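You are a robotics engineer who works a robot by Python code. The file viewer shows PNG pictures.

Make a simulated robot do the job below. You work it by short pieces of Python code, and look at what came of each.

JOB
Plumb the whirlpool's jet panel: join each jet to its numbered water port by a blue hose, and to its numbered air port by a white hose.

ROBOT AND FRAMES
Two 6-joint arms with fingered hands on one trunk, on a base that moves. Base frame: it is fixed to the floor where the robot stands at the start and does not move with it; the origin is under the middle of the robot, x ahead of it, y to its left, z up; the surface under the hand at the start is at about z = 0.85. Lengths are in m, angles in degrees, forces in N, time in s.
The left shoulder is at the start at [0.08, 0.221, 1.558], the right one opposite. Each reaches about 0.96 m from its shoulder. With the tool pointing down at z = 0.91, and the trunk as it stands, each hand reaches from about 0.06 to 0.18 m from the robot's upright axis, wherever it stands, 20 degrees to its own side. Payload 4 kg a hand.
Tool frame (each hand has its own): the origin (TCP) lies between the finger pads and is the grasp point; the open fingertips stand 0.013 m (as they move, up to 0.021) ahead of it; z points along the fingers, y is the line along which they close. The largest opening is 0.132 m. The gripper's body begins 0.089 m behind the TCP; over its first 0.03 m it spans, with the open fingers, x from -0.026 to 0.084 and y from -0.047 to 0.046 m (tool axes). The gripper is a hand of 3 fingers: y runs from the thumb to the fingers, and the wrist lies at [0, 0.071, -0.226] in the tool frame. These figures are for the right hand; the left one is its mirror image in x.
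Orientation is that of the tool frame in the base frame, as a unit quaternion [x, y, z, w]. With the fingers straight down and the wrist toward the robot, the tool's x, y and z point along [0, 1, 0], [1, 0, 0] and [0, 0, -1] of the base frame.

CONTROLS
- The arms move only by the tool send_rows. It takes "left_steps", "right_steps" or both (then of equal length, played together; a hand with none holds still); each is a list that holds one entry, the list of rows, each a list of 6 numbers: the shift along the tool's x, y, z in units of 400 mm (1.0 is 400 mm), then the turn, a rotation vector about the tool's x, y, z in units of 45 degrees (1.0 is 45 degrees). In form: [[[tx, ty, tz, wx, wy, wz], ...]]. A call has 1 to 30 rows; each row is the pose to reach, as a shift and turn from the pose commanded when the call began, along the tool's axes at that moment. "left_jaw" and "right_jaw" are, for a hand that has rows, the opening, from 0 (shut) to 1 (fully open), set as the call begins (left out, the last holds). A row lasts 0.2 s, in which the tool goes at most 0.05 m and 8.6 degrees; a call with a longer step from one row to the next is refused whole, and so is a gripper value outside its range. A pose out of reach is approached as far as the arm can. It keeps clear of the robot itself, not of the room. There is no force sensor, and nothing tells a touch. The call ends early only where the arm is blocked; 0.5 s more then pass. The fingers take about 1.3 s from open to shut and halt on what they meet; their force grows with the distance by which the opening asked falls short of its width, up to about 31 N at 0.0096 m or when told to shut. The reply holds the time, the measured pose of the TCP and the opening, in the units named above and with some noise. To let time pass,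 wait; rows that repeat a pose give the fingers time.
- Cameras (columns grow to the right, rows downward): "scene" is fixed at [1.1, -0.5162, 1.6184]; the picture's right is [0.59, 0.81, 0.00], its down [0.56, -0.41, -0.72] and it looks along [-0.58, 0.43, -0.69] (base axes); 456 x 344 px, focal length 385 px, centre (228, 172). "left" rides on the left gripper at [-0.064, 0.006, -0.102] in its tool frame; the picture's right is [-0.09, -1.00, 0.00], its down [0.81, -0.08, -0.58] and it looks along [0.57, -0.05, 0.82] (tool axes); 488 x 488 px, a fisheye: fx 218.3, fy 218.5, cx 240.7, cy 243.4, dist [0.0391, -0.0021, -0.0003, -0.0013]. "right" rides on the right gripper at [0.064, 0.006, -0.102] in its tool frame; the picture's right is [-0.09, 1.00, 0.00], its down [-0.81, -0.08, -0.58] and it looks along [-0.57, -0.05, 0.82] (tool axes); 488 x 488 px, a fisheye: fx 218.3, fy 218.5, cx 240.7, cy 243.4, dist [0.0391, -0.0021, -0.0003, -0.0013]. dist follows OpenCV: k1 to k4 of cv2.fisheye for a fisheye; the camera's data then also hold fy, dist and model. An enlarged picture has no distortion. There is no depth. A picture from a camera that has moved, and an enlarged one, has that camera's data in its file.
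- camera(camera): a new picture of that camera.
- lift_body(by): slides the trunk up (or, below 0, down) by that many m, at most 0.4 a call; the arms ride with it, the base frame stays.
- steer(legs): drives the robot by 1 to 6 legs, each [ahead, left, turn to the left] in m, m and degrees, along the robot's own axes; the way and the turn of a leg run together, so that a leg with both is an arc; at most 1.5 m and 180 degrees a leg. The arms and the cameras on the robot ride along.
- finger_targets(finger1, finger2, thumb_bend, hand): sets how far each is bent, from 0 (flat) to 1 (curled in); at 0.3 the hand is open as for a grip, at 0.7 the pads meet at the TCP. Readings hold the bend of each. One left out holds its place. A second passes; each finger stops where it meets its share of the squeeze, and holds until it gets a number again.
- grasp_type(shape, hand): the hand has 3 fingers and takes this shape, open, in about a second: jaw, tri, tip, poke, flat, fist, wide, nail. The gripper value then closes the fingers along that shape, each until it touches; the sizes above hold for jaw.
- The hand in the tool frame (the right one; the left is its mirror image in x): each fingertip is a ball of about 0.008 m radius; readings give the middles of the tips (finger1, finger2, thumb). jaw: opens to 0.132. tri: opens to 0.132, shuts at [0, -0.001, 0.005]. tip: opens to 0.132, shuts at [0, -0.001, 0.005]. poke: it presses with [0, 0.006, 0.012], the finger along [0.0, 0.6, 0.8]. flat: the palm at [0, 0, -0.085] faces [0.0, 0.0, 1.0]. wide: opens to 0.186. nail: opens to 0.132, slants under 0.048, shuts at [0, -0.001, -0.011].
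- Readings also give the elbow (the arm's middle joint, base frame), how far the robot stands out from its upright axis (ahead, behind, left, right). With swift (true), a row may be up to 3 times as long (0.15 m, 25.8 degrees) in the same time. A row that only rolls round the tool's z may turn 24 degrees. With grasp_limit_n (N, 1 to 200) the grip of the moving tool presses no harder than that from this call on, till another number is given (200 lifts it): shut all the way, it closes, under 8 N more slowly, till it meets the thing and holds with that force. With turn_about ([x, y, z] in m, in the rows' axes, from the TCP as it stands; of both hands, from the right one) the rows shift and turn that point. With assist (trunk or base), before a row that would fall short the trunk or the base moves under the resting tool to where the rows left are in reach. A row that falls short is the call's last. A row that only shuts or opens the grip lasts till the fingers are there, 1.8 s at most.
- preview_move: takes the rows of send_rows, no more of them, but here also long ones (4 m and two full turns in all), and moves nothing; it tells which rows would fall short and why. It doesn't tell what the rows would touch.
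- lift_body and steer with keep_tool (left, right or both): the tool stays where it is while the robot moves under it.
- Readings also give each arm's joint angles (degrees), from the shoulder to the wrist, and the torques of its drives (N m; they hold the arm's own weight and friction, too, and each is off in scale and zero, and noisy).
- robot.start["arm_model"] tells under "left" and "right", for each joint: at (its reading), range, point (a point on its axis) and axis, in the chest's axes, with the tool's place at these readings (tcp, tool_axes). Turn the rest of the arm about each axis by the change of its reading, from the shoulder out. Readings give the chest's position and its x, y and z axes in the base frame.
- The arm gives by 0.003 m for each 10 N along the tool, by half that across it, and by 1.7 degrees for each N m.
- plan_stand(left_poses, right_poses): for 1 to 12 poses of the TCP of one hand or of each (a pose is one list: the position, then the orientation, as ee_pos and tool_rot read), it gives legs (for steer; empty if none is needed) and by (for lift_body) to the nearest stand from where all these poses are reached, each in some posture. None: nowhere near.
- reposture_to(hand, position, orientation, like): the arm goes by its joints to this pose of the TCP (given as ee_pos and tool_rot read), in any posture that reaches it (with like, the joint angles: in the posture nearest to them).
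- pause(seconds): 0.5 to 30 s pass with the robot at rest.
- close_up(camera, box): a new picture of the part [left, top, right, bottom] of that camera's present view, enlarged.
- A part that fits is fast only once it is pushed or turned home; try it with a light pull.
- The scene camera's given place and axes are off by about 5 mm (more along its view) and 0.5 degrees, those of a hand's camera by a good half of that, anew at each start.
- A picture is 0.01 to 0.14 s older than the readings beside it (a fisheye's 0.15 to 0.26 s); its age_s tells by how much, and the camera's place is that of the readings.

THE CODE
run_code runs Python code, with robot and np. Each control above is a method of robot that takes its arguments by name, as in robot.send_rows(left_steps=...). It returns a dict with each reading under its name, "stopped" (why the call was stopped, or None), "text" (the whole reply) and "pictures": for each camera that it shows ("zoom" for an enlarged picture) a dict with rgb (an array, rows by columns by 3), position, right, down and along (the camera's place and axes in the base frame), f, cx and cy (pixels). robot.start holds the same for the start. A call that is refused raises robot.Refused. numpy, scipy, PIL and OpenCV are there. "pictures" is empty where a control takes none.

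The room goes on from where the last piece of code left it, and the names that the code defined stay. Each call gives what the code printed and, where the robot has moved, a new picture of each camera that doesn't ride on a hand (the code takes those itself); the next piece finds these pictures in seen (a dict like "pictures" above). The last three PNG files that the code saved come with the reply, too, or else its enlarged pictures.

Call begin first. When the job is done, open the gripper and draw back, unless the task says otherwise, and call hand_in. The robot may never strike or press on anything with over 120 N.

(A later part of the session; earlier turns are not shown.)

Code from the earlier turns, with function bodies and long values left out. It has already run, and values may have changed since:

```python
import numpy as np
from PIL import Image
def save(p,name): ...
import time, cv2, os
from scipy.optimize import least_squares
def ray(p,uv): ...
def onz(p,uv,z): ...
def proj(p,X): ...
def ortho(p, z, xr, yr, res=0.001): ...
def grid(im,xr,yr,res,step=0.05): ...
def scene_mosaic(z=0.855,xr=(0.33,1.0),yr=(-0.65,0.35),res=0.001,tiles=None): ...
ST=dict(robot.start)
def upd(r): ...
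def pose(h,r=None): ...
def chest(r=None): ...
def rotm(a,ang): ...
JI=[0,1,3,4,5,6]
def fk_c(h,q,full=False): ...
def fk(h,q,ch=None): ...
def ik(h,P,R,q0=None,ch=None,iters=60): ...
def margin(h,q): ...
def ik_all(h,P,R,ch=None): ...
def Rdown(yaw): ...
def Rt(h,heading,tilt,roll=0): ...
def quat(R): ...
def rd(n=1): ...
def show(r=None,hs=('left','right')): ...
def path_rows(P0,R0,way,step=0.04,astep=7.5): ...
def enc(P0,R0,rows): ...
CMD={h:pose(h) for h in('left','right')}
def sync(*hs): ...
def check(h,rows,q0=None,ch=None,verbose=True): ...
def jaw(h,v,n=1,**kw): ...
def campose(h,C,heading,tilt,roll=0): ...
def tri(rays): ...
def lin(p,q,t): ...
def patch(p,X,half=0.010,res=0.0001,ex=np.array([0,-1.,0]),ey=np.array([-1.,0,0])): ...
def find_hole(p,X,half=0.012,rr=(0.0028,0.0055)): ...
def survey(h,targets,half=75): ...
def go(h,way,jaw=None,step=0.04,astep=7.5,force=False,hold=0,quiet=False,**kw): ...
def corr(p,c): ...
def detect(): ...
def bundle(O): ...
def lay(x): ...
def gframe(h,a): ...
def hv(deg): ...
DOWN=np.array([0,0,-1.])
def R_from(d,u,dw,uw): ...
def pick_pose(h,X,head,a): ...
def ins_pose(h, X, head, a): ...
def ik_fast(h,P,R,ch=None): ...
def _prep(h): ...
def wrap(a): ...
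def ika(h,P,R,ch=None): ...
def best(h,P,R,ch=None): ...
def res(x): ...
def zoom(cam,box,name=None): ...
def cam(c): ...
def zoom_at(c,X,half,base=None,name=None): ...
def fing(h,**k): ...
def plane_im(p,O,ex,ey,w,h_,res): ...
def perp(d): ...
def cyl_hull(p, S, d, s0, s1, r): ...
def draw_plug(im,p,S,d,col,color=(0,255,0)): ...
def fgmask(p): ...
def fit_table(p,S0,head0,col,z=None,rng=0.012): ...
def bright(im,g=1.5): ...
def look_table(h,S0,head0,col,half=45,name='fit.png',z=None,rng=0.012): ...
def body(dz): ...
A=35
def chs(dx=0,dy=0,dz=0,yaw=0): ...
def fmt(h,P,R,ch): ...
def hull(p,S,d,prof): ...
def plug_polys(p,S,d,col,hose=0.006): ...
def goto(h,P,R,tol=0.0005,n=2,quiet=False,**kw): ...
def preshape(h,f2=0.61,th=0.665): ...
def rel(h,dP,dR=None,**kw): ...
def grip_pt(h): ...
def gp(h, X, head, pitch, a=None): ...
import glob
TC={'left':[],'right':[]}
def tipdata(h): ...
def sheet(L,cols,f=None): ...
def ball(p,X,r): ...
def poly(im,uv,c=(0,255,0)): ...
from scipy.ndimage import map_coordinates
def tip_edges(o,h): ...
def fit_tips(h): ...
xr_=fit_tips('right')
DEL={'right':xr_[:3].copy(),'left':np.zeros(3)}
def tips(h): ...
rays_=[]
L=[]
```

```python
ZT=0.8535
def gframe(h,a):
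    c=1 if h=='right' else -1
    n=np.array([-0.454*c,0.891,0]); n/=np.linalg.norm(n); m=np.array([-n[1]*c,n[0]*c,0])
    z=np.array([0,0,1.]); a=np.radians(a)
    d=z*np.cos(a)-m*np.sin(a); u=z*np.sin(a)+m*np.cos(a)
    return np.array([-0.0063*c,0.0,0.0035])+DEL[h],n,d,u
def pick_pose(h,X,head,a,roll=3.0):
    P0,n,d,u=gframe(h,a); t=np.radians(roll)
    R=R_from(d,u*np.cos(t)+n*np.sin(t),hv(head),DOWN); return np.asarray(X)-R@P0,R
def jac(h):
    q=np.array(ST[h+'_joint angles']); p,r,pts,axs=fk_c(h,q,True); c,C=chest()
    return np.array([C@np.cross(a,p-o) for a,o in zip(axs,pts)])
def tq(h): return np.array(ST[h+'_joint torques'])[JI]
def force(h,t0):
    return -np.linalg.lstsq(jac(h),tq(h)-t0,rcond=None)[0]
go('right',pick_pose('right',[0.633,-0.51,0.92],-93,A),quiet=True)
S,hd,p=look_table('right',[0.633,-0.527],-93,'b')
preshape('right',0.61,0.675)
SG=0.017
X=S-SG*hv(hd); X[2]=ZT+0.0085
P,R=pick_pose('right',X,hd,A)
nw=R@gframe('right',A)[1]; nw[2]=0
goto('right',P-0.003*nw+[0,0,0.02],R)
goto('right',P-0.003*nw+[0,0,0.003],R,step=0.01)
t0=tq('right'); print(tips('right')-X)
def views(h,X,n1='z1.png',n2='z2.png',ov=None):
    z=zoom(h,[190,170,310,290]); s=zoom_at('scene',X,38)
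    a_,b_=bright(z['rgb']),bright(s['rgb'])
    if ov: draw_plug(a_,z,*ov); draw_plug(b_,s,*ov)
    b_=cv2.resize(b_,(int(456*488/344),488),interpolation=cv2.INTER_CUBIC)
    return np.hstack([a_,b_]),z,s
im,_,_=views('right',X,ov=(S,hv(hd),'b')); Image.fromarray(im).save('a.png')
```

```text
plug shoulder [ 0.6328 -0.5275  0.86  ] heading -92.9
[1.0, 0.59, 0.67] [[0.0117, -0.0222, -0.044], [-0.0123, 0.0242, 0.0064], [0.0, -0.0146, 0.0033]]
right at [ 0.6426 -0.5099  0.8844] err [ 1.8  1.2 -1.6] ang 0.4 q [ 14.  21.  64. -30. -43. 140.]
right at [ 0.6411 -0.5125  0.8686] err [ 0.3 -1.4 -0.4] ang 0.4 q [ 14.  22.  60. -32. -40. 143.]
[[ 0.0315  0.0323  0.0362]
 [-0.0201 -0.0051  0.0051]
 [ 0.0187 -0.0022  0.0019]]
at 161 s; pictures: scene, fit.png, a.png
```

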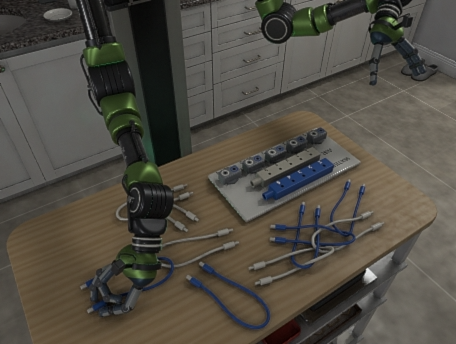

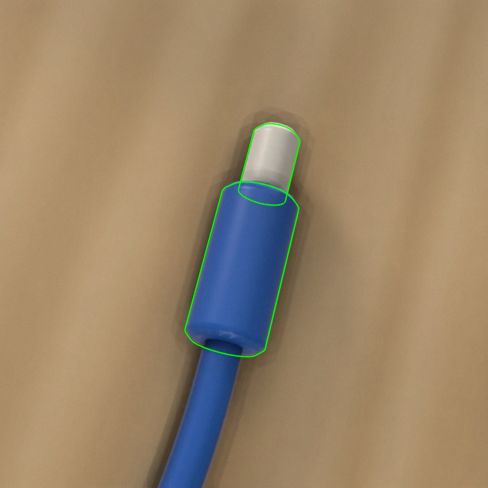

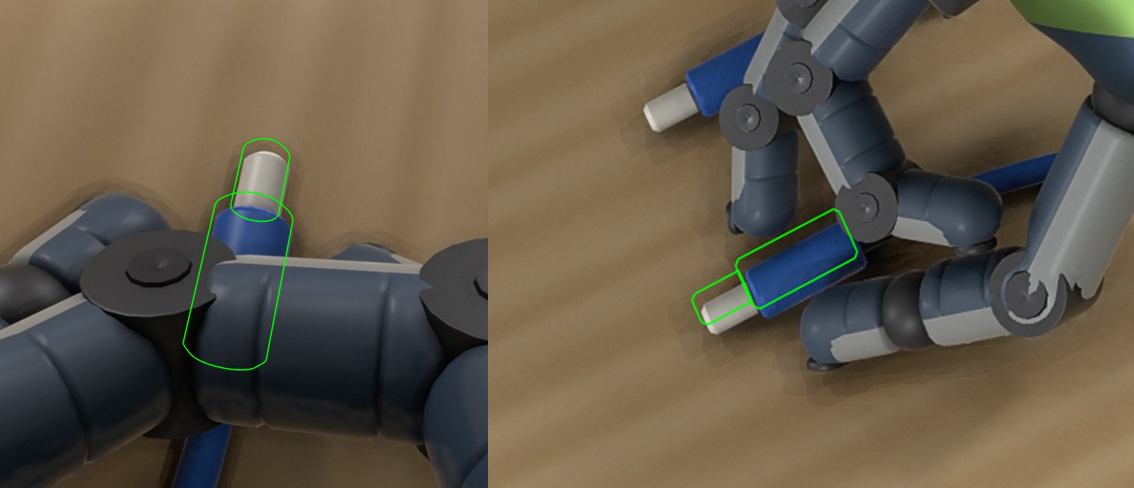

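```python
for i in range(7):
    rel('right',[0,0,-0.0015])
    print(i,'cmd %.4f'%CMD['right'][0][2],pose('right')[0],'thumb z %.4f f2 z %.4f'%(tips('right')[2][2],tips('right')[1][2]),'F',np.round(force('right',t0),1),ST['right_fingertips'][2])
    if force('right',t0)[2]>14: break
im,_,_=views('right',X,ov=(S,hv(hd),'b')); Image.fromarray(im).save('a.png')
```

```text
0 cmd 0.8675 [ 0.641  -0.5112  0.8675] thumb z 0.8629 f2 z 0.8659 F [ 3.  -1.9 -0.2] [-0.0005, -0.0143, 0.0041]
1 cmd 0.8660 [ 0.6413 -0.5112  0.8672] thumb z 0.8626 f2 z 0.8656 F [-0.9  0.3  5. ] [-0.0005, -0.0143, 0.0041]
2 cmd 0.8645 [ 0.6434 -0.5121  0.8661] thumb z 0.8621 f2 z 0.8644 F [-2.  -0.7  6.5] [-0.0005, -0.013, 0.0039]
3 cmd 0.8630 [ 0.6411 -0.5137  0.8665] thumb z 0.8631 f2 z 0.8650 F [-0.5 -2.5  7.8] [0.0002, -0.0141, 0.003]
4 cmd 0.8615 [ 0.6439 -0.5109  0.8659] thumb z 0.8615 f2 z 0.8643 F [-4.6  0.8 13.9] [-0.0001, -0.013, 0.005]
5 cmd 0.8600 [ 0.6446 -0.5116  0.8663] thumb z 0.8619 f2 z 0.8646 F [ 1.3  0.1 14.3] [-0.0001, -0.012, 0.0056]
at 165 s; pictures: scene, a.png
```

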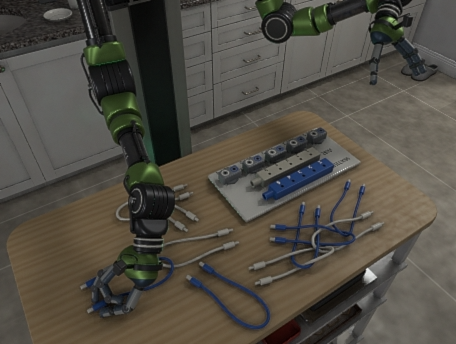

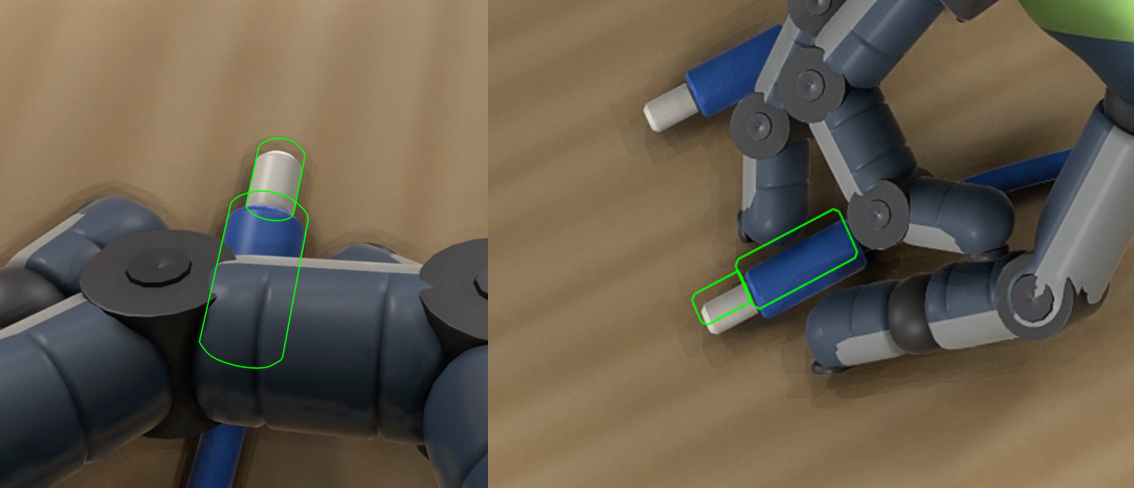

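```python
rel('right',[0,0,0.05],step=0.02)
fing('right',finger2=0.5,thumb_bend=0.45); fing('right',finger1=0.3); fing('right',finger2=0.66,thumb_bend=0.66)
sc=cam('scene')['position']
Pt=np.array([0.80,-0.40,1.30]); v=(sc-Pt)/np.linalg.norm(sc-Pt)
R=R_from(np.array([1.,0,0]),np.array([0,0,1.]),v,[0.3,0,-1.0])
print(R,best('right',Pt,R))
R2=R_from(np.array([0,0,1.]),np.array([1.,0,0]),v,[-0.3,0,1.0])
print(R2,best('right',Pt,R2))
go('right',[([0.70,-0.45,1.05],Rt('right',-45,55)),(Pt,R)]); rd()
P,R=pose('right')
def tipview(name):
    P,R=pose('right')
    z=zoom_at('scene',P+R@[0,0,0.0],38); f=2
    im=cv2.resize(bright(z['rgb'],1.8),None,fx=f,fy=f,interpolation=cv2.INTER_CUBIC)
    print('mm/px',1000*((P-z['position'])@z['along'])/z['f']/f,'view',R.T@(P-z['position'])/np.linalg.norm(P-z['position']))
    for t in tips('right')[1:]: poly(im,ball(z,t,0.008)*f+0.5)
    for ax,c in zip(R.T,((255,0,0),(0,255,255),(255,255,0))):
        cv2.line(im,tuple(np.round(proj(z,P)*f).astype(int)),tuple(np.round(proj(z,P+0.01*ax)*f).astype(int)),c,1)
    Image.fromarray(im).save(name)
tipview('z1.png')
```

```text
[[ 0.6642 -0.2857  0.6909]
 [-0.2617 -0.9545 -0.1431]
 [ 0.7003 -0.0857 -0.7087]] [array([  21.5817,   51.8734,    0.    ,   83.2281, -133.0444,   90.5213,  -89.5265]), array([ 21.5817,  51.8734,   0.    ,  83.2281,  46.9556, -90.5213,  90.4735])]
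[[-0.6909 -0.2857  0.6642]
 [ 0.1431 -0.9545 -0.2617]
 [ 0.7087 -0.0857  0.7003]] [array([ 18.9209,  33.565 ,   0.    ,  60.6859, -48.1602,  55.6702, 128.6657]), array([ 18.9209,  33.565 ,   0.    ,  60.6859, 131.8398, -55.6702, -51.3343])]
right at [ 0.8014 -0.4015  1.2989] err mm [ 1.4 -1.5 -1.1] ang 0.4 gap 0.0757 q [ 22.  52.  84.  47. -91.  91.]
mm/px 0.09740479941916973 view [-1.      0.0004  0.003 ]
at 174 s; pictures: scene, z1.png
```

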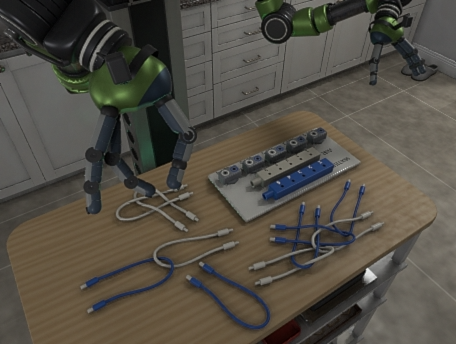

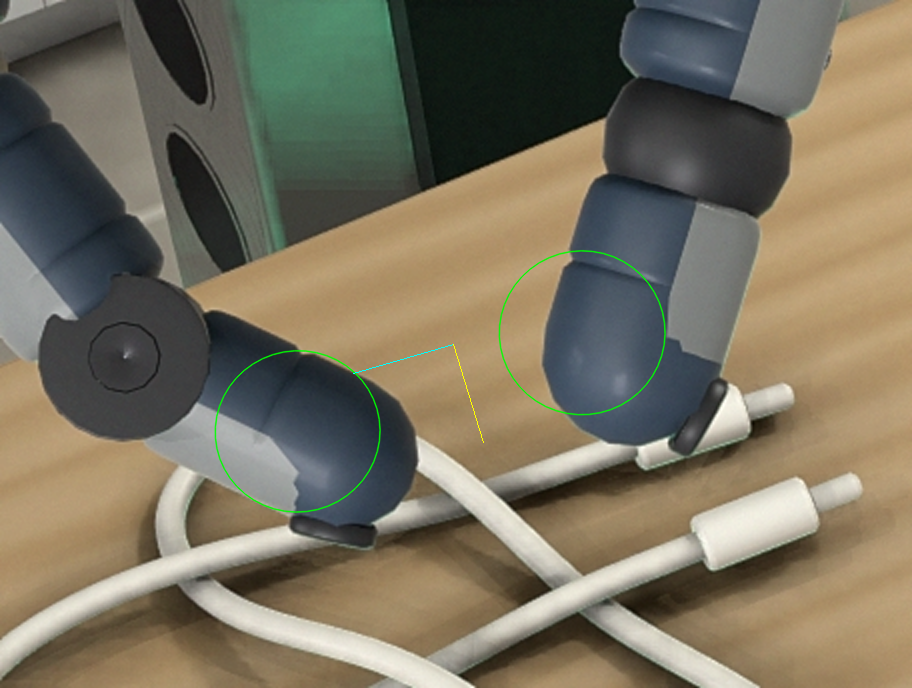

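```python
ZT=0.851
def tframe(h,a,z0=0.004):
    c=1 if h=='right' else -1; a=np.radians(a)
    return np.array([0,0,z0])+DEL[h],np.array([0,1.,0]),np.array([c*np.sin(a),0,np.cos(a)]),np.array([-c*np.cos(a),0,np.sin(a)])
def tp(h,X,head,pitch,a,z0=0.004):
    P0,n,d,u=tframe(h,a,z0); t=np.radians(pitch)
    dw=hv(head)*np.cos(t)+DOWN*np.sin(t); uw=DOWN*np.cos(t)-hv(head)*np.sin(t)
    R=R_from(d,u,dw,uw); return np.asarray(X,float)-R@P0,R
upd(robot.grasp_type(shape='nail',hand='right'))
go('right',[([0.72,-0.36,1.10],Rt('right',-20,45)),tp('right',[0.70,-0.283,0.93],17,0,75)])
S,hd,p=look_table('right',[0.686,-0.287],-163,'b')
X=S-0.013*hv(hd)
jaw('right',0.024/0.132); print(ST['right_fingertips'],ST['right_finger_gap'])
X[2]=ZT+0.010
P,R=tp('right',X,hd+180,0,90,-0.011)
print(best('right',P,R))
goto('right',P+[0,0,0.02],R); goto('right',P+[0,0,0.004],R,step=0.01); t0=tq('right')
print(tips('right')-X)
im,_,_=views('right',X,ov=(S,hv(hd),'b')); Image.fromarray(im).save('a.png')
```

```text
right at [ 0.6983 -0.2826  0.9302] err mm [ 1.  -1.4 -1.9] ang 0.5 gap 0.132 q [  14.   37.   58.   42. -103.   60.]
plug shoulder [ 0.6854 -0.2837  0.8575] heading -162.3
[[0.0118, 0.021, -0.0117], [-0.0124, 0.0199, -0.0111], [-0.0002, -0.0207, -0.0117]] 0.0244
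[]
check right rows 2 bad 1 margin 0 maxstep 37 q [ 11.  61.   2.  34. -86.  52.]
Traceback (most recent call last):
  File "code39", line 18, in <module>
    goto('right',P+[0,0,0.02],R); goto('right',P+[0,0,0.004],R,step=0.01); t0=tq('right')
    ~~~~^^^^^^^^^^^^^^^^^^^^^^^^
  File "code25", line 13, in goto
    sync(h); go(h,(P,R),quiet=True,**kw)
             ~~^^^^^^^^^^^^^^^^^^^^^^^^^
  File "code15", line 8, in go
    check(h,rows); raise RuntimeError('path not feasible')
                   ^^^^^^^^^^^^^^^^^^^^^^^^^^^^^^^^^^^^^^^
RuntimeError: path not feasible
at 180 s; pictures: scene, fit.png
```

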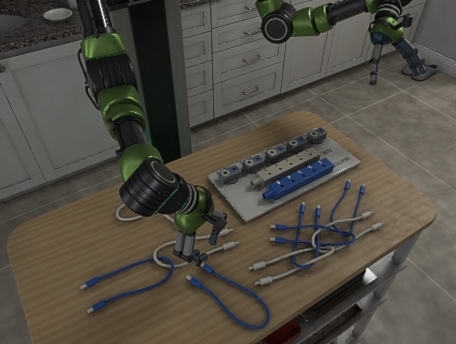

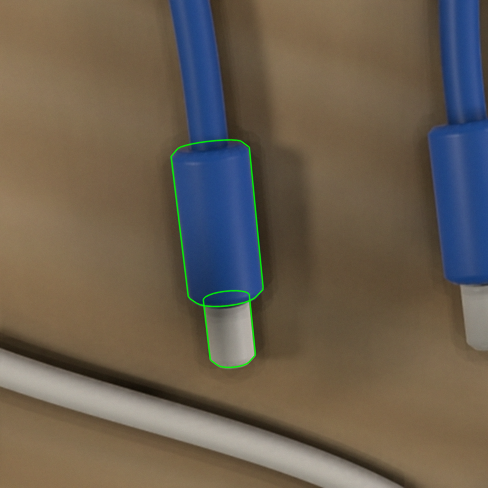

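```python
def body(dz,keep=None):
    a={'keep_tool':keep} if keep else {}
    r=upd(robot.lift_body(by=dz,**a)); sync()
    print('chest',ST['chest position'],r['stopped']); return r
body(-0.10,'both')
jaw('right',0.6)
go('right',tp('right',[0.71,-0.322,0.92],17,0,78))
S,hd,p=look_table('right',[0.698,-0.324],-163,'b')
X=S-0.013*hv(hd)
jaw('right',0.024/0.132)
X[2]=ZT+0.010
P,R=tp('right',X,hd+180,0,90,-0.011)
print(best('right',P,R))
goto('right',P+[0,0,0.02],R); goto('right',P+[0,0,0.004],R,step=0.01); t0=tq('right')
print(tips('right')-X)
im,_,_=views('right',X,ov=(S,hv(hd),'b')); Image.fromarray(im).save('a.png')
```

```text
chest [0.0041, 0.0001, 1.3915] None
right at [ 0.7071 -0.3207  0.9215] err mm [-0.3 -0.5 -0.7] ang 0.5 gap 0.0791 q [  17.   43.   54.   41. -108.   61.]
plug shoulder [ 0.6963 -0.3278  0.8575] heading -159.5
[]
check right rows 2 bad 1 margin 0 maxstep 33 q [ 14.  65.   2.  31. -92.  49.]
Traceback (most recent call last):
  File "code40", line 15, in <module>
    goto('right',P+[0,0,0.02],R); goto('right',P+[0,0,0.004],R,step=0.01); t0=tq('right')
    ~~~~^^^^^^^^^^^^^^^^^^^^^^^^
  File "code25", line 13, in goto
    sync(h); go(h,(P,R),quiet=True,**kw)
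             ~~^^^^^^^^^^^^^^^^^^^^^^^^^
  File "code15", line 8, in go
    check(h,rows); raise RuntimeError('path not feasible')
                   ^^^^^^^^^^^^^^^^^^^^^^^^^^^^^^^^^^^^^^^
RuntimeError: path not feasible
at 186 s; pictures: scene, fit.png
```

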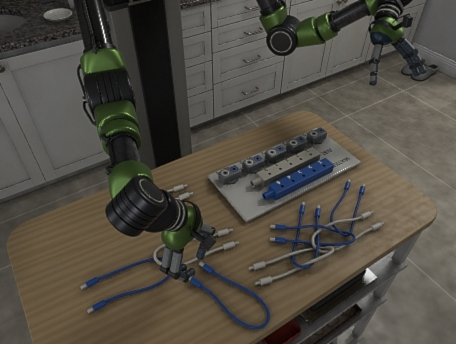

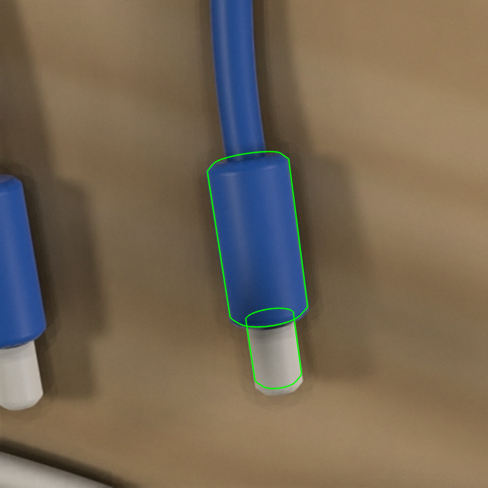

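```python
show()
print(ST['trunk travel left (down, up)'])
def chz(z): c,C=chest(); return (np.array([c[0],c[1],z]),C)
for zc in (1.39,1.35,1.31,1.27): print(zc,[np.round(q[JI]) for q in best('right',P,R,chz(zc))],[np.round(q[JI]) for q in best('right',P+[0,0,0.1],R,chz(zc))])
go('left',([0.66,0.36,1.22],Rt('left',0,85)))
```

```text
left [0.62   0.3808 1.0817] z [ 0.6838 -0.1855 -0.7057] x [-0.6816  0.1829 -0.7085] gap 0.1318 q [34.0, 24.3, 0.0, 103.3, 67.3, -115.5, 62.2]
right [ 0.7073 -0.321   0.9217] z [ 0.2006  0.0568 -0.978 ] x [0.9334 0.2923 0.2084] gap 0.0241 q [16.7, 42.6, 0.0, 54.4, 40.7, -108.3, 60.8]
[-0.641, 0.199]
1.39 [] [array([  14.,   56.,   34., -145.,  112., -118.]), array([  14.,   56.,   34.,   35., -112.,   62.])]
1.35 [] []
1.31 [array([  14.,   57.,   28., -146.,  108., -121.]), array([  14.,   57.,   28.,   34., -108.,   59.])] []
1.27 [array([  14.,   55.,   39., -144.,  115., -116.]), array([  14.,   55.,   39.,   36., -115.,   64.])] []
left at [0.6592 0.3598 1.2207] err mm [-0.8 -0.2  0.7] ang 0.4 gap 0.1318 q [ 31.  14. 118.  74. -78.  48.]
at 188 s; pictures: scene
```

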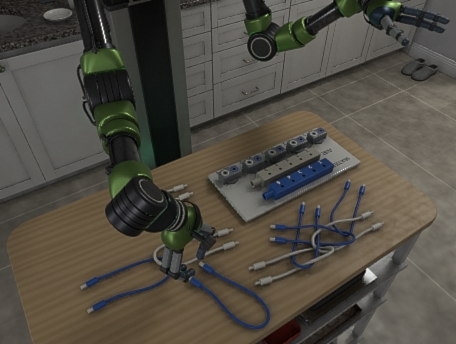

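```python
goto('right',P+[0,0,0.085],R)
body(-0.065)
goto('right',P+[0,0,0.004],R,step=0.01); t0=tq('right')
print(tips('right')-X)
for i in range(5):
    rel('right',[0,0,-0.0015])
    print(i,'cmd %.4f'%CMD['right'][0][2],pose('right')[0],tips('right')[:,2],'F',np.round(force('right',t0),1))
    if pose('right')[0][2]-CMD['right'][0][2]>0.002: break
im,_,_=views('right',X,ov=(S,hv(hd),'b')); Image.fromarray(im).save('a.png')
```

```text
right at [ 0.7078 -0.3216  0.934 ] err [ 1.5 -0.1  0.4] ang 0.4 q [  14.   55.   34.   34. -111.   61.]
chest [0.0042, 0.0006, 1.3245] None
right at [ 0.7069 -0.3208  0.8524] err [ 0.6  0.7 -0.2] ang 0.5 q [  15.   55.   32.   34. -109.   60.]
[[ 0.0184 -0.0142  0.0034]
 [-0.0039 -0.0223  0.0041]
 [-0.0067  0.0202  0.0051]]
0 cmd 0.8511 [ 0.7075 -0.321   0.8523] [0.8643 0.865  0.866 ] F [ 0.6 -0.8 -1.3]
1 cmd 0.8496 [ 0.7046 -0.3207  0.8501] [0.8621 0.8628 0.8638] F [0.2 0.1 0.6]
2 cmd 0.8481 [ 0.7054 -0.3207  0.8481] [0.8601 0.8608 0.8618] F [ 0.5  0.1 -0.4]
3 cmd 0.8466 [ 0.7058 -0.3208  0.8478] [0.8599 0.8605 0.8615] F [-0.7  0.7  2.2]
4 cmd 0.8451 [ 0.7062 -0.3201  0.8481] [0.8602 0.8608 0.8634] F [-0.7  0.4  4.3]
at 197 s; pictures: scene, a.png
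```

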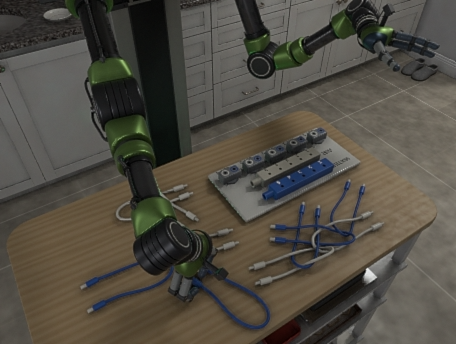

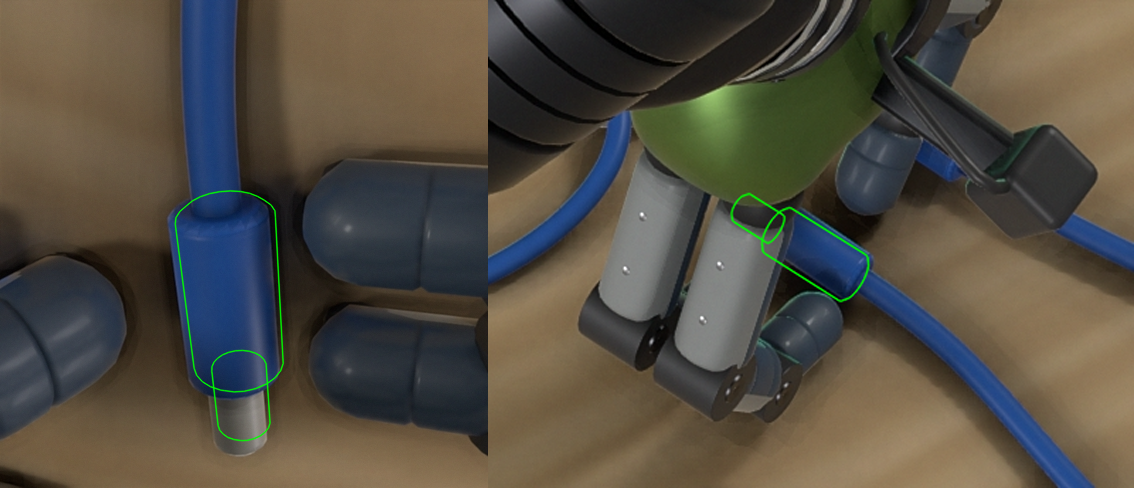

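```python
rel('right',0.0015*hv(hd)+[0,0,0.002])
jaw('right',0.0,grasp_limit_n=5); print(ST['right_finger_gap'],ST['right_fingertips'],tips('right')[:,2])
i1,_,_=views('right',X)
rel('right',[0,0,0.04],step=0.008); print(ST['right_finger_gap'],ST['right_fingertips'])
i2,_,_=views('right',X+[0,0,0.04])
Image.fromarray(sheet([i1,i2],1)).save('a.png')
```

```text
0.0105 [[0.0117, 0.0131, -0.0111], [-0.012, 0.013, -0.0116], [0.0, -0.0134, -0.0132]] [0.8609 0.8612 0.863 ]
0.01 [[0.0117, 0.0131, -0.0111], [-0.012, 0.013, -0.0116], [0.0009, -0.0122, -0.012]]
at 201 s; pictures: scene, a.png
```

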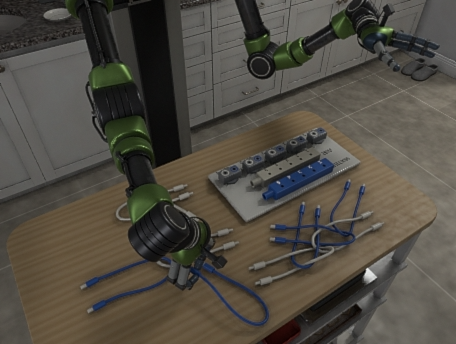

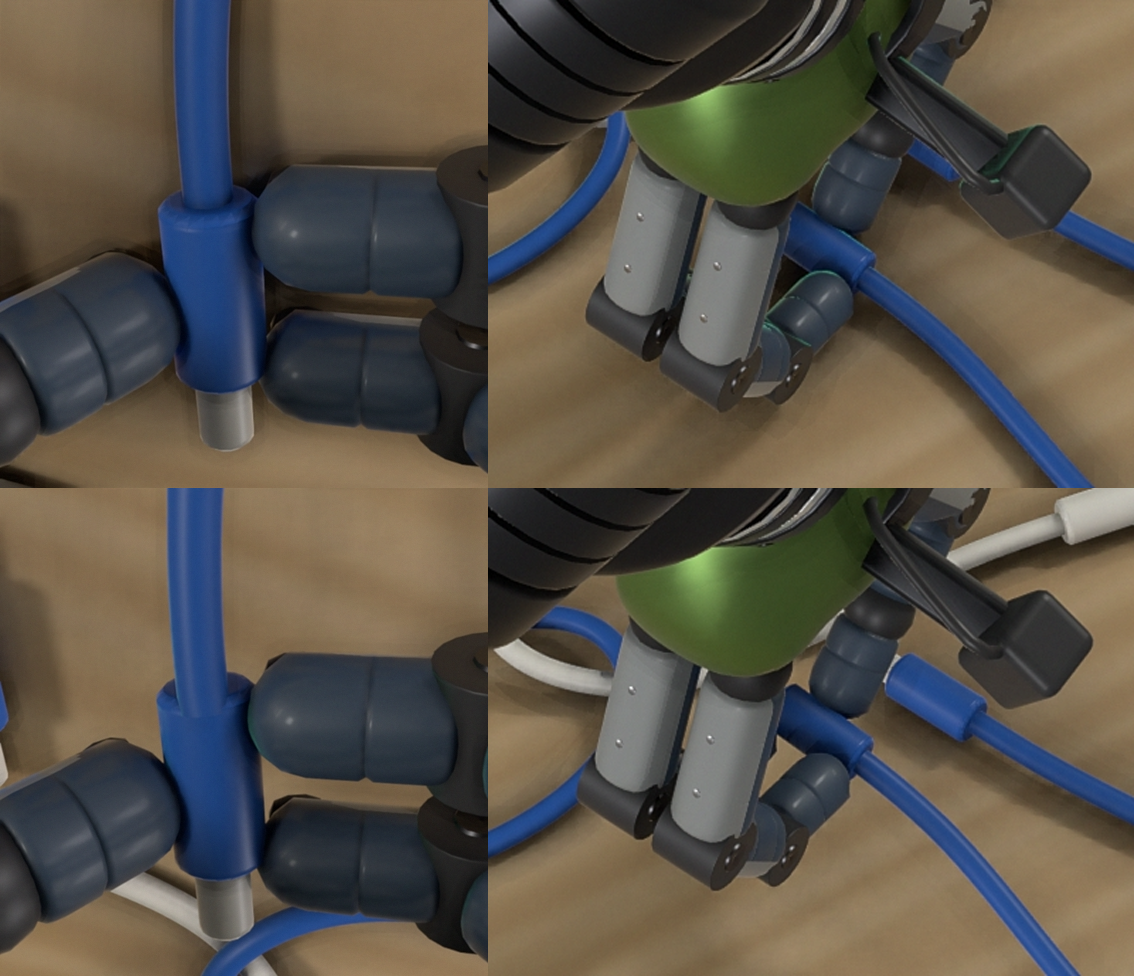

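```python
jaw('right',0.0,grasp_limit_n=12); print(ST['right_finger_gap'],ST['right_fingertips'])
body(0.08)
i1,_,_=views('right',pose('right')[0]); s1=zoom('scene',[130,170,330,320])
body(0.10); print(ST['right_finger_gap'],ST['right_fingertips'])
i2,_,_=views('right',pose('right')[0]); s2=zoom('scene',[130,170,330,320])
Image.fromarray(sheet([i1[:,:488],i2[:,:488]],2)).save('a.png')
Image.fromarray(sheet([bright(s1['rgb']),bright(s2['rgb'])],2)).save('b.png')
save(cam('right'),'right.png')
```

```text
0.0095 [[0.012, 0.012, -0.0102], [-0.0117, 0.012, -0.0117], [-0.0003, -0.0118, -0.0128]]
chest [0.0041, -0.0002, 1.4031] None
chest [0.0055, 0.0007, 1.5032] None
0.0095 [[0.0119, 0.012, -0.0128], [-0.0117, 0.012, -0.0117], [-0.0003, -0.0118, -0.0128]]
at 206 s; pictures: scene, a.png, b.png, right.png
```

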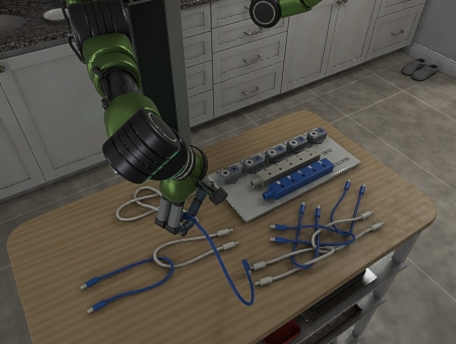

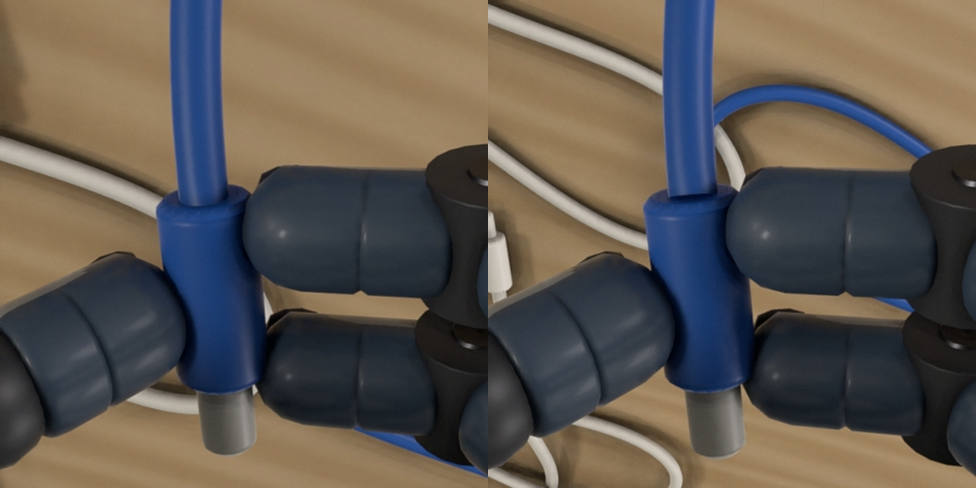

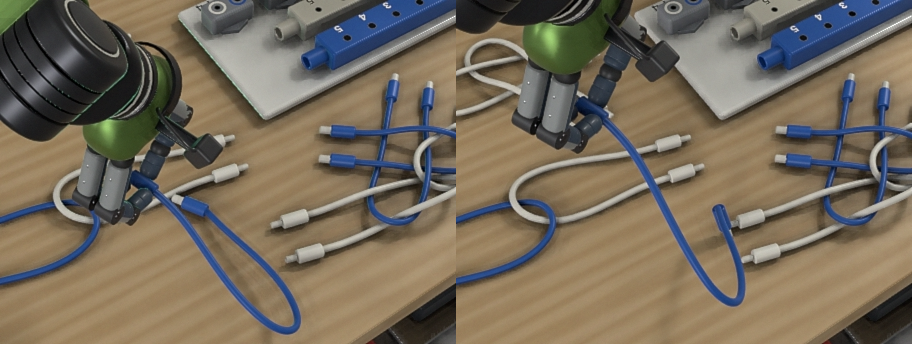

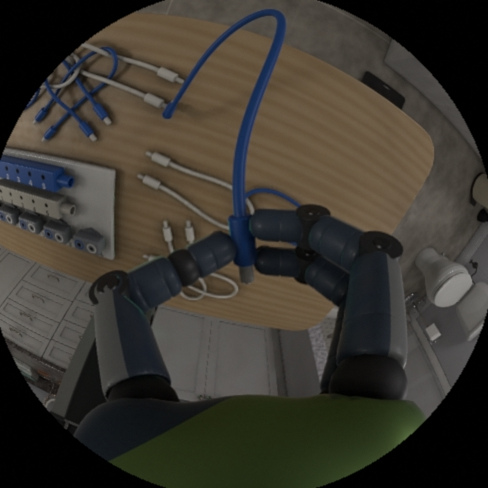

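```python
hc=cam('right'); sc_=cam('scene')
print(tri([ray(hc,(168,113)),ray(sc_,(247,263))]))
go('right',([0.68,-0.30,1.10],Rt('right',10,45)),step=0.02,astep=5)
go('right',([0.68,-0.30,1.08],Rt('right',0,90)),step=0.02,astep=5)
upd(robot.pause(seconds=2)); print(ST['right_finger_gap'],ST['right_fingertips'])
save(cam('right'),'right.png')
s2=zoom('scene',[90,60,330,300],'z1.png')
go('left',([0.62,0.10,1.15],Rt('left',-70,110)))
save(cam('left'),'left.png')
```

```text
(array([ 0.7437, -0.2108,  0.8751]), [1.6, 1.6])
right at [ 0.6776 -0.3005  1.1011] err mm [-2.4 -0.5  1.1] ang 0.3 gap 0.0 q [ 21.  19.  95.  57. -96.  57.]
right at [ 0.6791 -0.2996  1.0804] err mm [-0.9  0.4  0.4] ang 0.1 gap 0.0 q [ 22.   3.  85.  91. -62.  -2.]
0.0 [[0.0122, 0.0039, -0.0119], [-0.0131, 0.0037, -0.0117], [-0.0005, -0.0024, -0.0142]]
check left rows 10 bad 8 margin 0 maxstep 15 q [  11.   31.   43.   98. -115.  -22.]
Traceback (most recent call last):
  File "code45", line 9, in <module>
    go('left',([0.62,0.10,1.15],Rt('left',-70,110)))
    ~~^^^^^^^^^^^^^^^^^^^^^^^^^^^^^^^^^^^^^^^^^^^^^^
  File "code15", line 8, in go
    check(h,rows); raise RuntimeError('path not feasible')
                   ^^^^^^^^^^^^^^^^^^^^^^^^^^^^^^^^^^^^^^^
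RuntimeError: path not feasible
at 217 s; pictures: scene, right.png, z1.png
```

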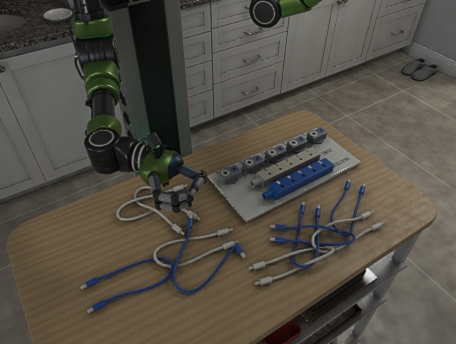

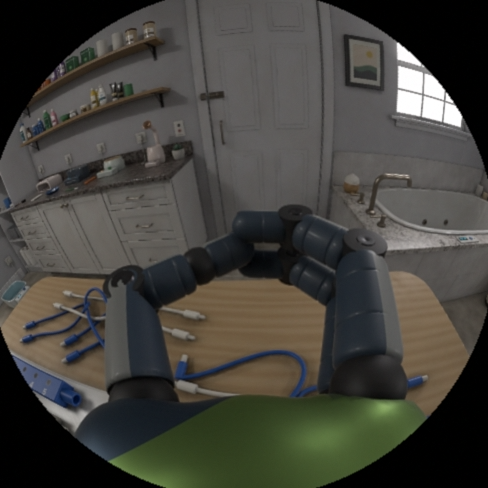

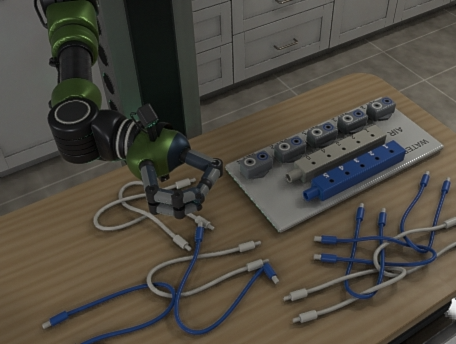

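```python
upd(robot.grasp_type(shape='jaw',hand='right'))
go('right',([0.68,-0.28,0.98],Rt('right',0,35)))
save(cam('right'),'right.png')
z=zoom_at('right',[0.69,-0.22,0.857],45,name='z1.png')
z=zoom('scene',[160,205,260,305],'z2.png')
```

```text
right at [ 0.6794 -0.2789  0.9812] err mm [-0.6  1.1  1.2] ang 0.4 gap 0.132 q [ 16.  16.  82.  48. -81.  61.]
at 222 s; pictures: scene, right.png, z1.png, z2.png
```

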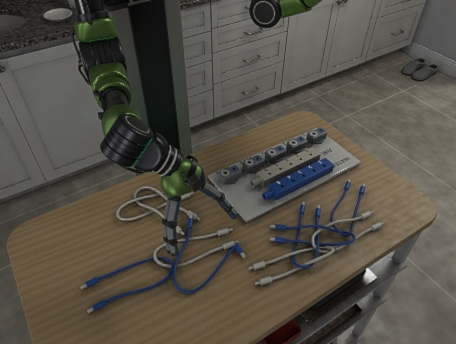

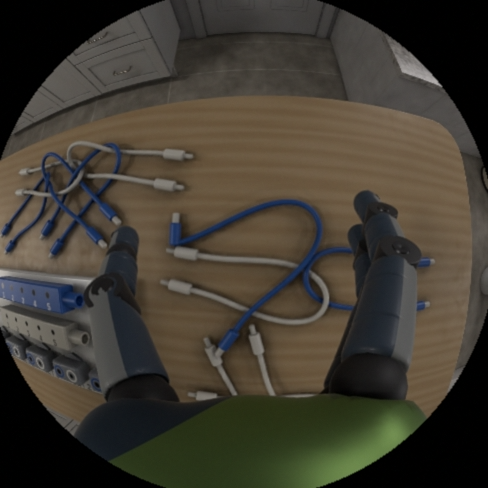

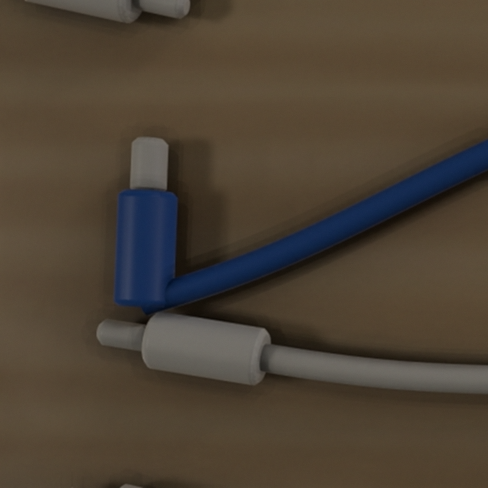

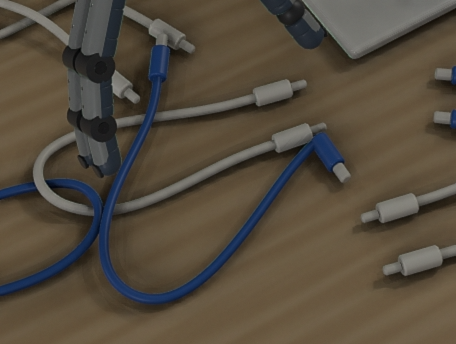

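```python
fs=sorted(glob.glob('pics/*_zoom.png')); print(fs[-20:])
def ld(n): return np.array(Image.open(n).convert('RGB'))
def nrm(im): g=im.astype(np.float32).max(2); return np.clip(g/np.percentile(g,50)*110,0,255).astype(np.uint8)
a_,b_=ld('pics/233_zoom.png'),ld('pics/239_zoom.png')
o=np.dstack([nrm(a_),nrm(b_),nrm(b_)])[130:290,150:330]
hs=[f for f in fs if Image.open(f).size==(488,488)]; print(hs[-8:])
c_,d_=ld(hs[-3]),ld(hs[-2])
o2=np.dstack([nrm(c_),nrm(d_),nrm(d_)])[160:480,60:420]
Image.fromarray(np.hstack([cv2.resize(o,(720,640)),cv2.resize(o2,(720,640))])).save('a.png')
```

```text
['pics/323_zoom.png', 'pics/325_zoom.png', 'pics/335_zoom.png', 'pics/341_zoom.png', 'pics/349_zoom.png', 'pics/366_zoom.png', 'pics/368_zoom.png', 'pics/372_zoom.png', 'pics/374_zoom.png', 'pics/376_zoom.png', 'pics/378_zoom.png', 'pics/382_zoom.png', 'pics/384_zoom.png', 'pics/385_zoom.png', 'pics/387_zoom.png', 'pics/389_zoom.png', 'pics/390_zoom.png', 'pics/399_zoom.png', 'pics/405_zoom.png', 'pics/406_zoom.png']
['pics/341_zoom.png', 'pics/349_zoom.png', 'pics/366_zoom.png', 'pics/372_zoom.png', 'pics/376_zoom.png', 'pics/382_zoom.png', 'pics/387_zoom.png', 'pics/405_zoom.png']
at 222 s; pictures: a.png
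```

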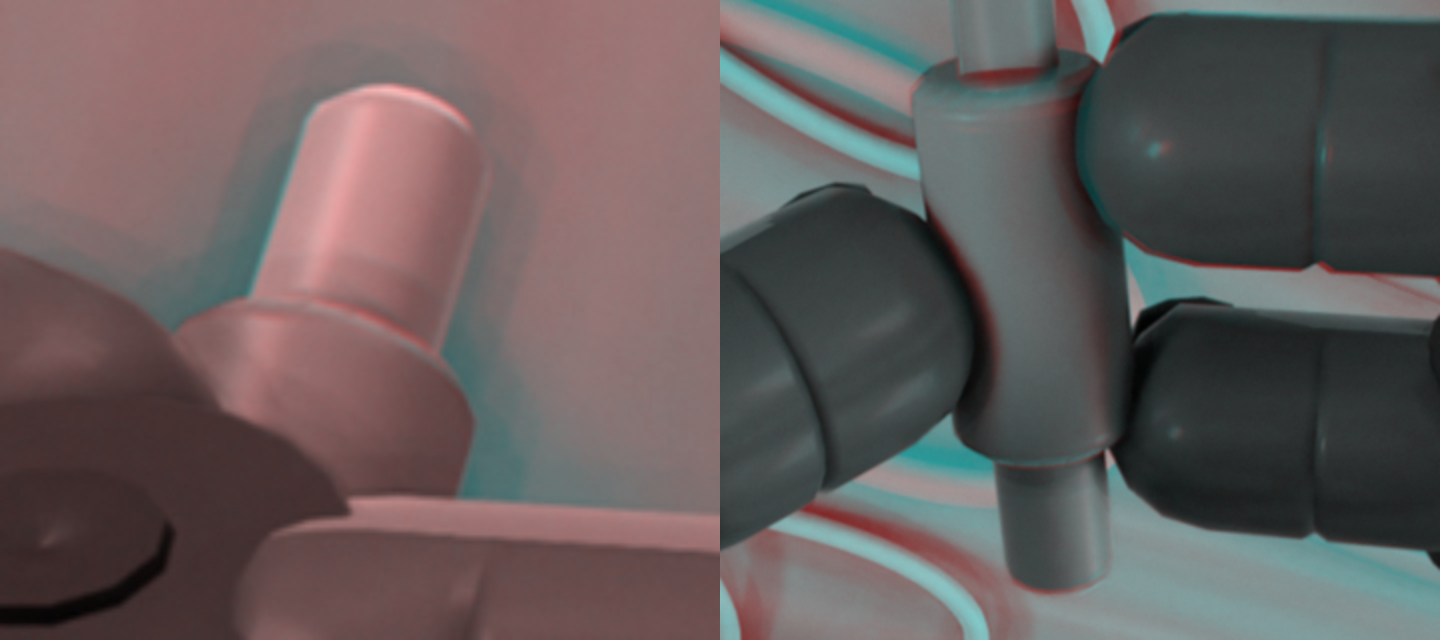

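```python
def topview(h,xr,yr,z=None,res=0.0005,name='m.png',step=0.02,g=1.4):
    z=ZT+0.004 if z is None else z
    base=cam(h)
    cs=np.array([[x,y,z] for x in xr for y in yr]); uv=proj(base,cs); lo=uv.min(0); hi=uv.max(0)
    c=(lo+hi)/2; half=min(max(41,(hi-lo).max()/2+4),150)
    p=zoom_at(h,cs.mean(0),half,base) if half<150 else base
    im=grid(bright(ortho(p,z,xr,yr,res),g),xr,yr,res,step)
    if name: Image.fromarray(im).save(name)
    return p
p=topview('right',(0.52,0.80),(-0.40,-0.14),res=0.00035)
```

```text
at 222 s; pictures: m.png
```

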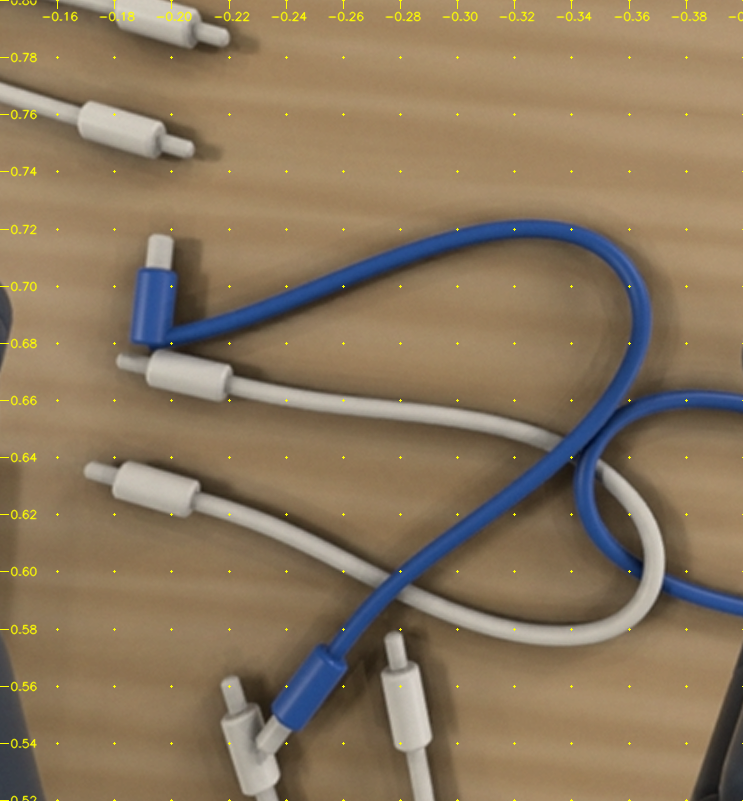

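```python
def touch_down(h,maxd=0.012,stepd=0.002,lag=0.002):
    z0=pose(h)[0][2]-CMD[h][0][2]
    for i in range(int(maxd/stepd)):
        rel(h,[0,0,-stepd])
        e=pose(h)[0][2]-CMD[h][0][2]-z0
        if e>lag: break
    print('touch after',i+1,'steps, lag %.4f'%e,'tips z',tips(h)[:,2]); return e
X=np.array([0.7037,-0.265,ZT+0.010]); hd=-70
P,R=tp('right',X,hd,0,90)
for zc in (1.5,1.45,1.40,1.35): print(zc,[np.round(q[JI]) for q in best('right',P,R,chz(zc))],[np.round(q[JI]) for q in best('right',P+[0,0,0.1],R,chz(zc))])
```

```text
1.5 [array([   7.,   34.,   41., -154.,   41.,  -41.]), array([  7.,  34.,  41.,  26., -41., 139.])] [array([   7.,   30.,   65., -160.,   60.,  -31.]), array([  7.,  30.,  65.,  20., -60., 149.])]
1.45 [array([   7.,   31.,   55., -158.,   52.,  -35.]), array([  7.,  31.,  55.,  22., -52., 145.])] [array([   7.,   30.,   73., -162.,   68.,  -28.]), array([  7.,  30.,  73.,  18., -68., 152.])]
1.4 [array([   7.,   30.,   65., -160.,   60.,  -31.]), array([  7.,  30.,  65.,  20., -60., 149.])] [array([   7.,   32.,   79., -163.,   75.,  -26.]), array([  7.,  32.,  79.,  17., -75., 154.])]
1.35 [array([   7.,   30.,   73., -162.,   68.,  -28.]), array([  7.,  30.,  73.,  18., -68., 152.])] [array([   7.,   35.,   83., -163.,   81.,  -24.]), array([  7.,  35.,  83.,  17., -81., 156.])]
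at 222 s; pictures: none, as the robot has not moved
```

```python
go('right',(P+[0,0,0.05],R),jaw=0.018/0.132,grasp_limit_n=200)
goto('right',P+[0,0,0.005],R,step=0.015)
touch_down('right'); rel('right',[0,0,0.0015])
i0,_,_=views('right',X)
jaw('right',0.0); print(ST['right_finger_gap'],ST['right_fingertips'],tips('right')[:,2])
i1,_,_=views('right',X)
rel('right',[0,0,0.05],step=0.008); print(ST['right_finger_gap'],ST['right_fingertips'])
i2,_,_=views('right',X+[0,0,0.05])
Image.fromarray(sheet([i0,i1,i2],1,0.75)).save('a.png')
```

```text
right at [ 0.7052 -0.2621  0.9138] err mm [-0.3  0.7  0.2] ang 0.3 gap 0.0175 q [  7.  30.  58.  22. -52. 145.]
right at [ 0.7063 -0.2633  0.8694] err [ 0.8 -0.5  0.8] ang 0.2 q [  7.  33.  45.  25. -44. 140.]
touch after 4 steps, lag 0.0030 tips z [0.86   0.8605 0.8616]
0.0018 [[0.0125, 0.0097, 0.0051], [-0.0119, 0.0086, 0.0051], [0.0002, -0.0113, 0.0042]] [0.8611 0.8611 0.8621]
0.0 [[0.0121, 0.0041, 0.0059], [-0.0122, 0.0023, 0.0044], [-0.0001, -0.0043, 0.0025]]
at 234 s; pictures: scene, a.png
```

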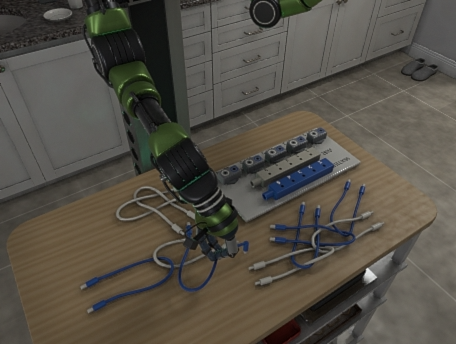

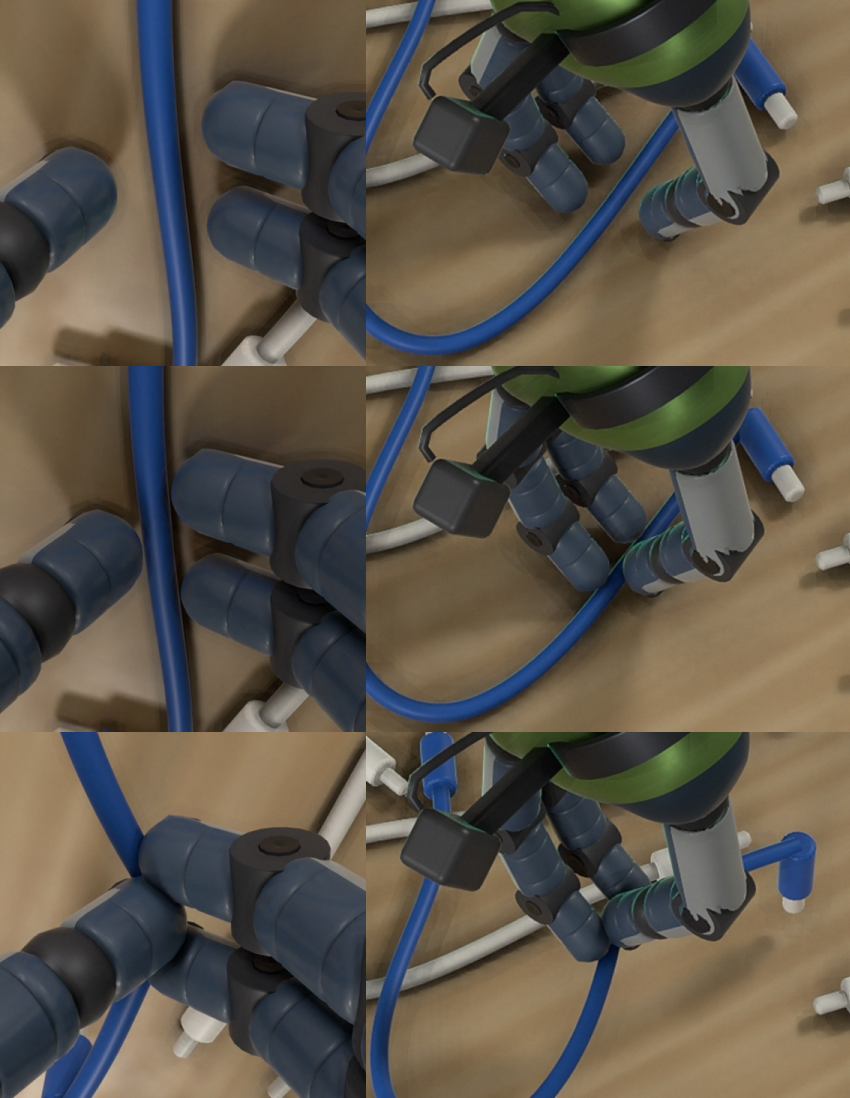

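```python
L=[]
for zz in (1.02,1.13,1.24):
    go('right',tp('right',[0.66,-0.27,zz],-70,0,90),step=0.02)
    L.append(bright(zoom('scene',[90,60,330,300])['rgb'])); print(ST['right_fingertips'])
upd(robot.pause(seconds=2)); L.append(bright(zoom('scene',[90,60,330,300])['rgb']))
Image.fromarray(sheet(L,2)).save('a.png'); save(cam('right'),'right.png')
```

```text
right at [ 0.6604 -0.2683  1.0238] err mm [-1.4 -0.5  1.2] ang 0.3 gap 0.0 q [  8.  23.  87.  19. -74. 152.]
[[0.0121, 0.0041, 0.0059], [-0.0122, 0.0023, 0.0044], [-0.0001, -0.0043, 0.0025]]
right at [ 0.661  -0.2675  1.1321] err mm [-0.8  0.3 -0.5] ang 0.2 gap 0.0 q [  8.  29.  96.  18. -89. 157.]
[[0.0116, 0.0043, 0.0051], [-0.0122, 0.0023, 0.0044], [-0.0001, -0.0043, 0.0025]]
right at [ 0.6616 -0.2681  1.2437] err mm [-0.2 -0.3  1.1] ang 0.3 gap 0.0 q [   8.   39.  101.   18. -102.  162.]
[[0.0116, 0.0043, 0.0051], [-0.0122, 0.0023, 0.0044], [-0.0001, -0.0043, 0.0025]]
at 242 s; pictures: scene, a.png, right.png
```

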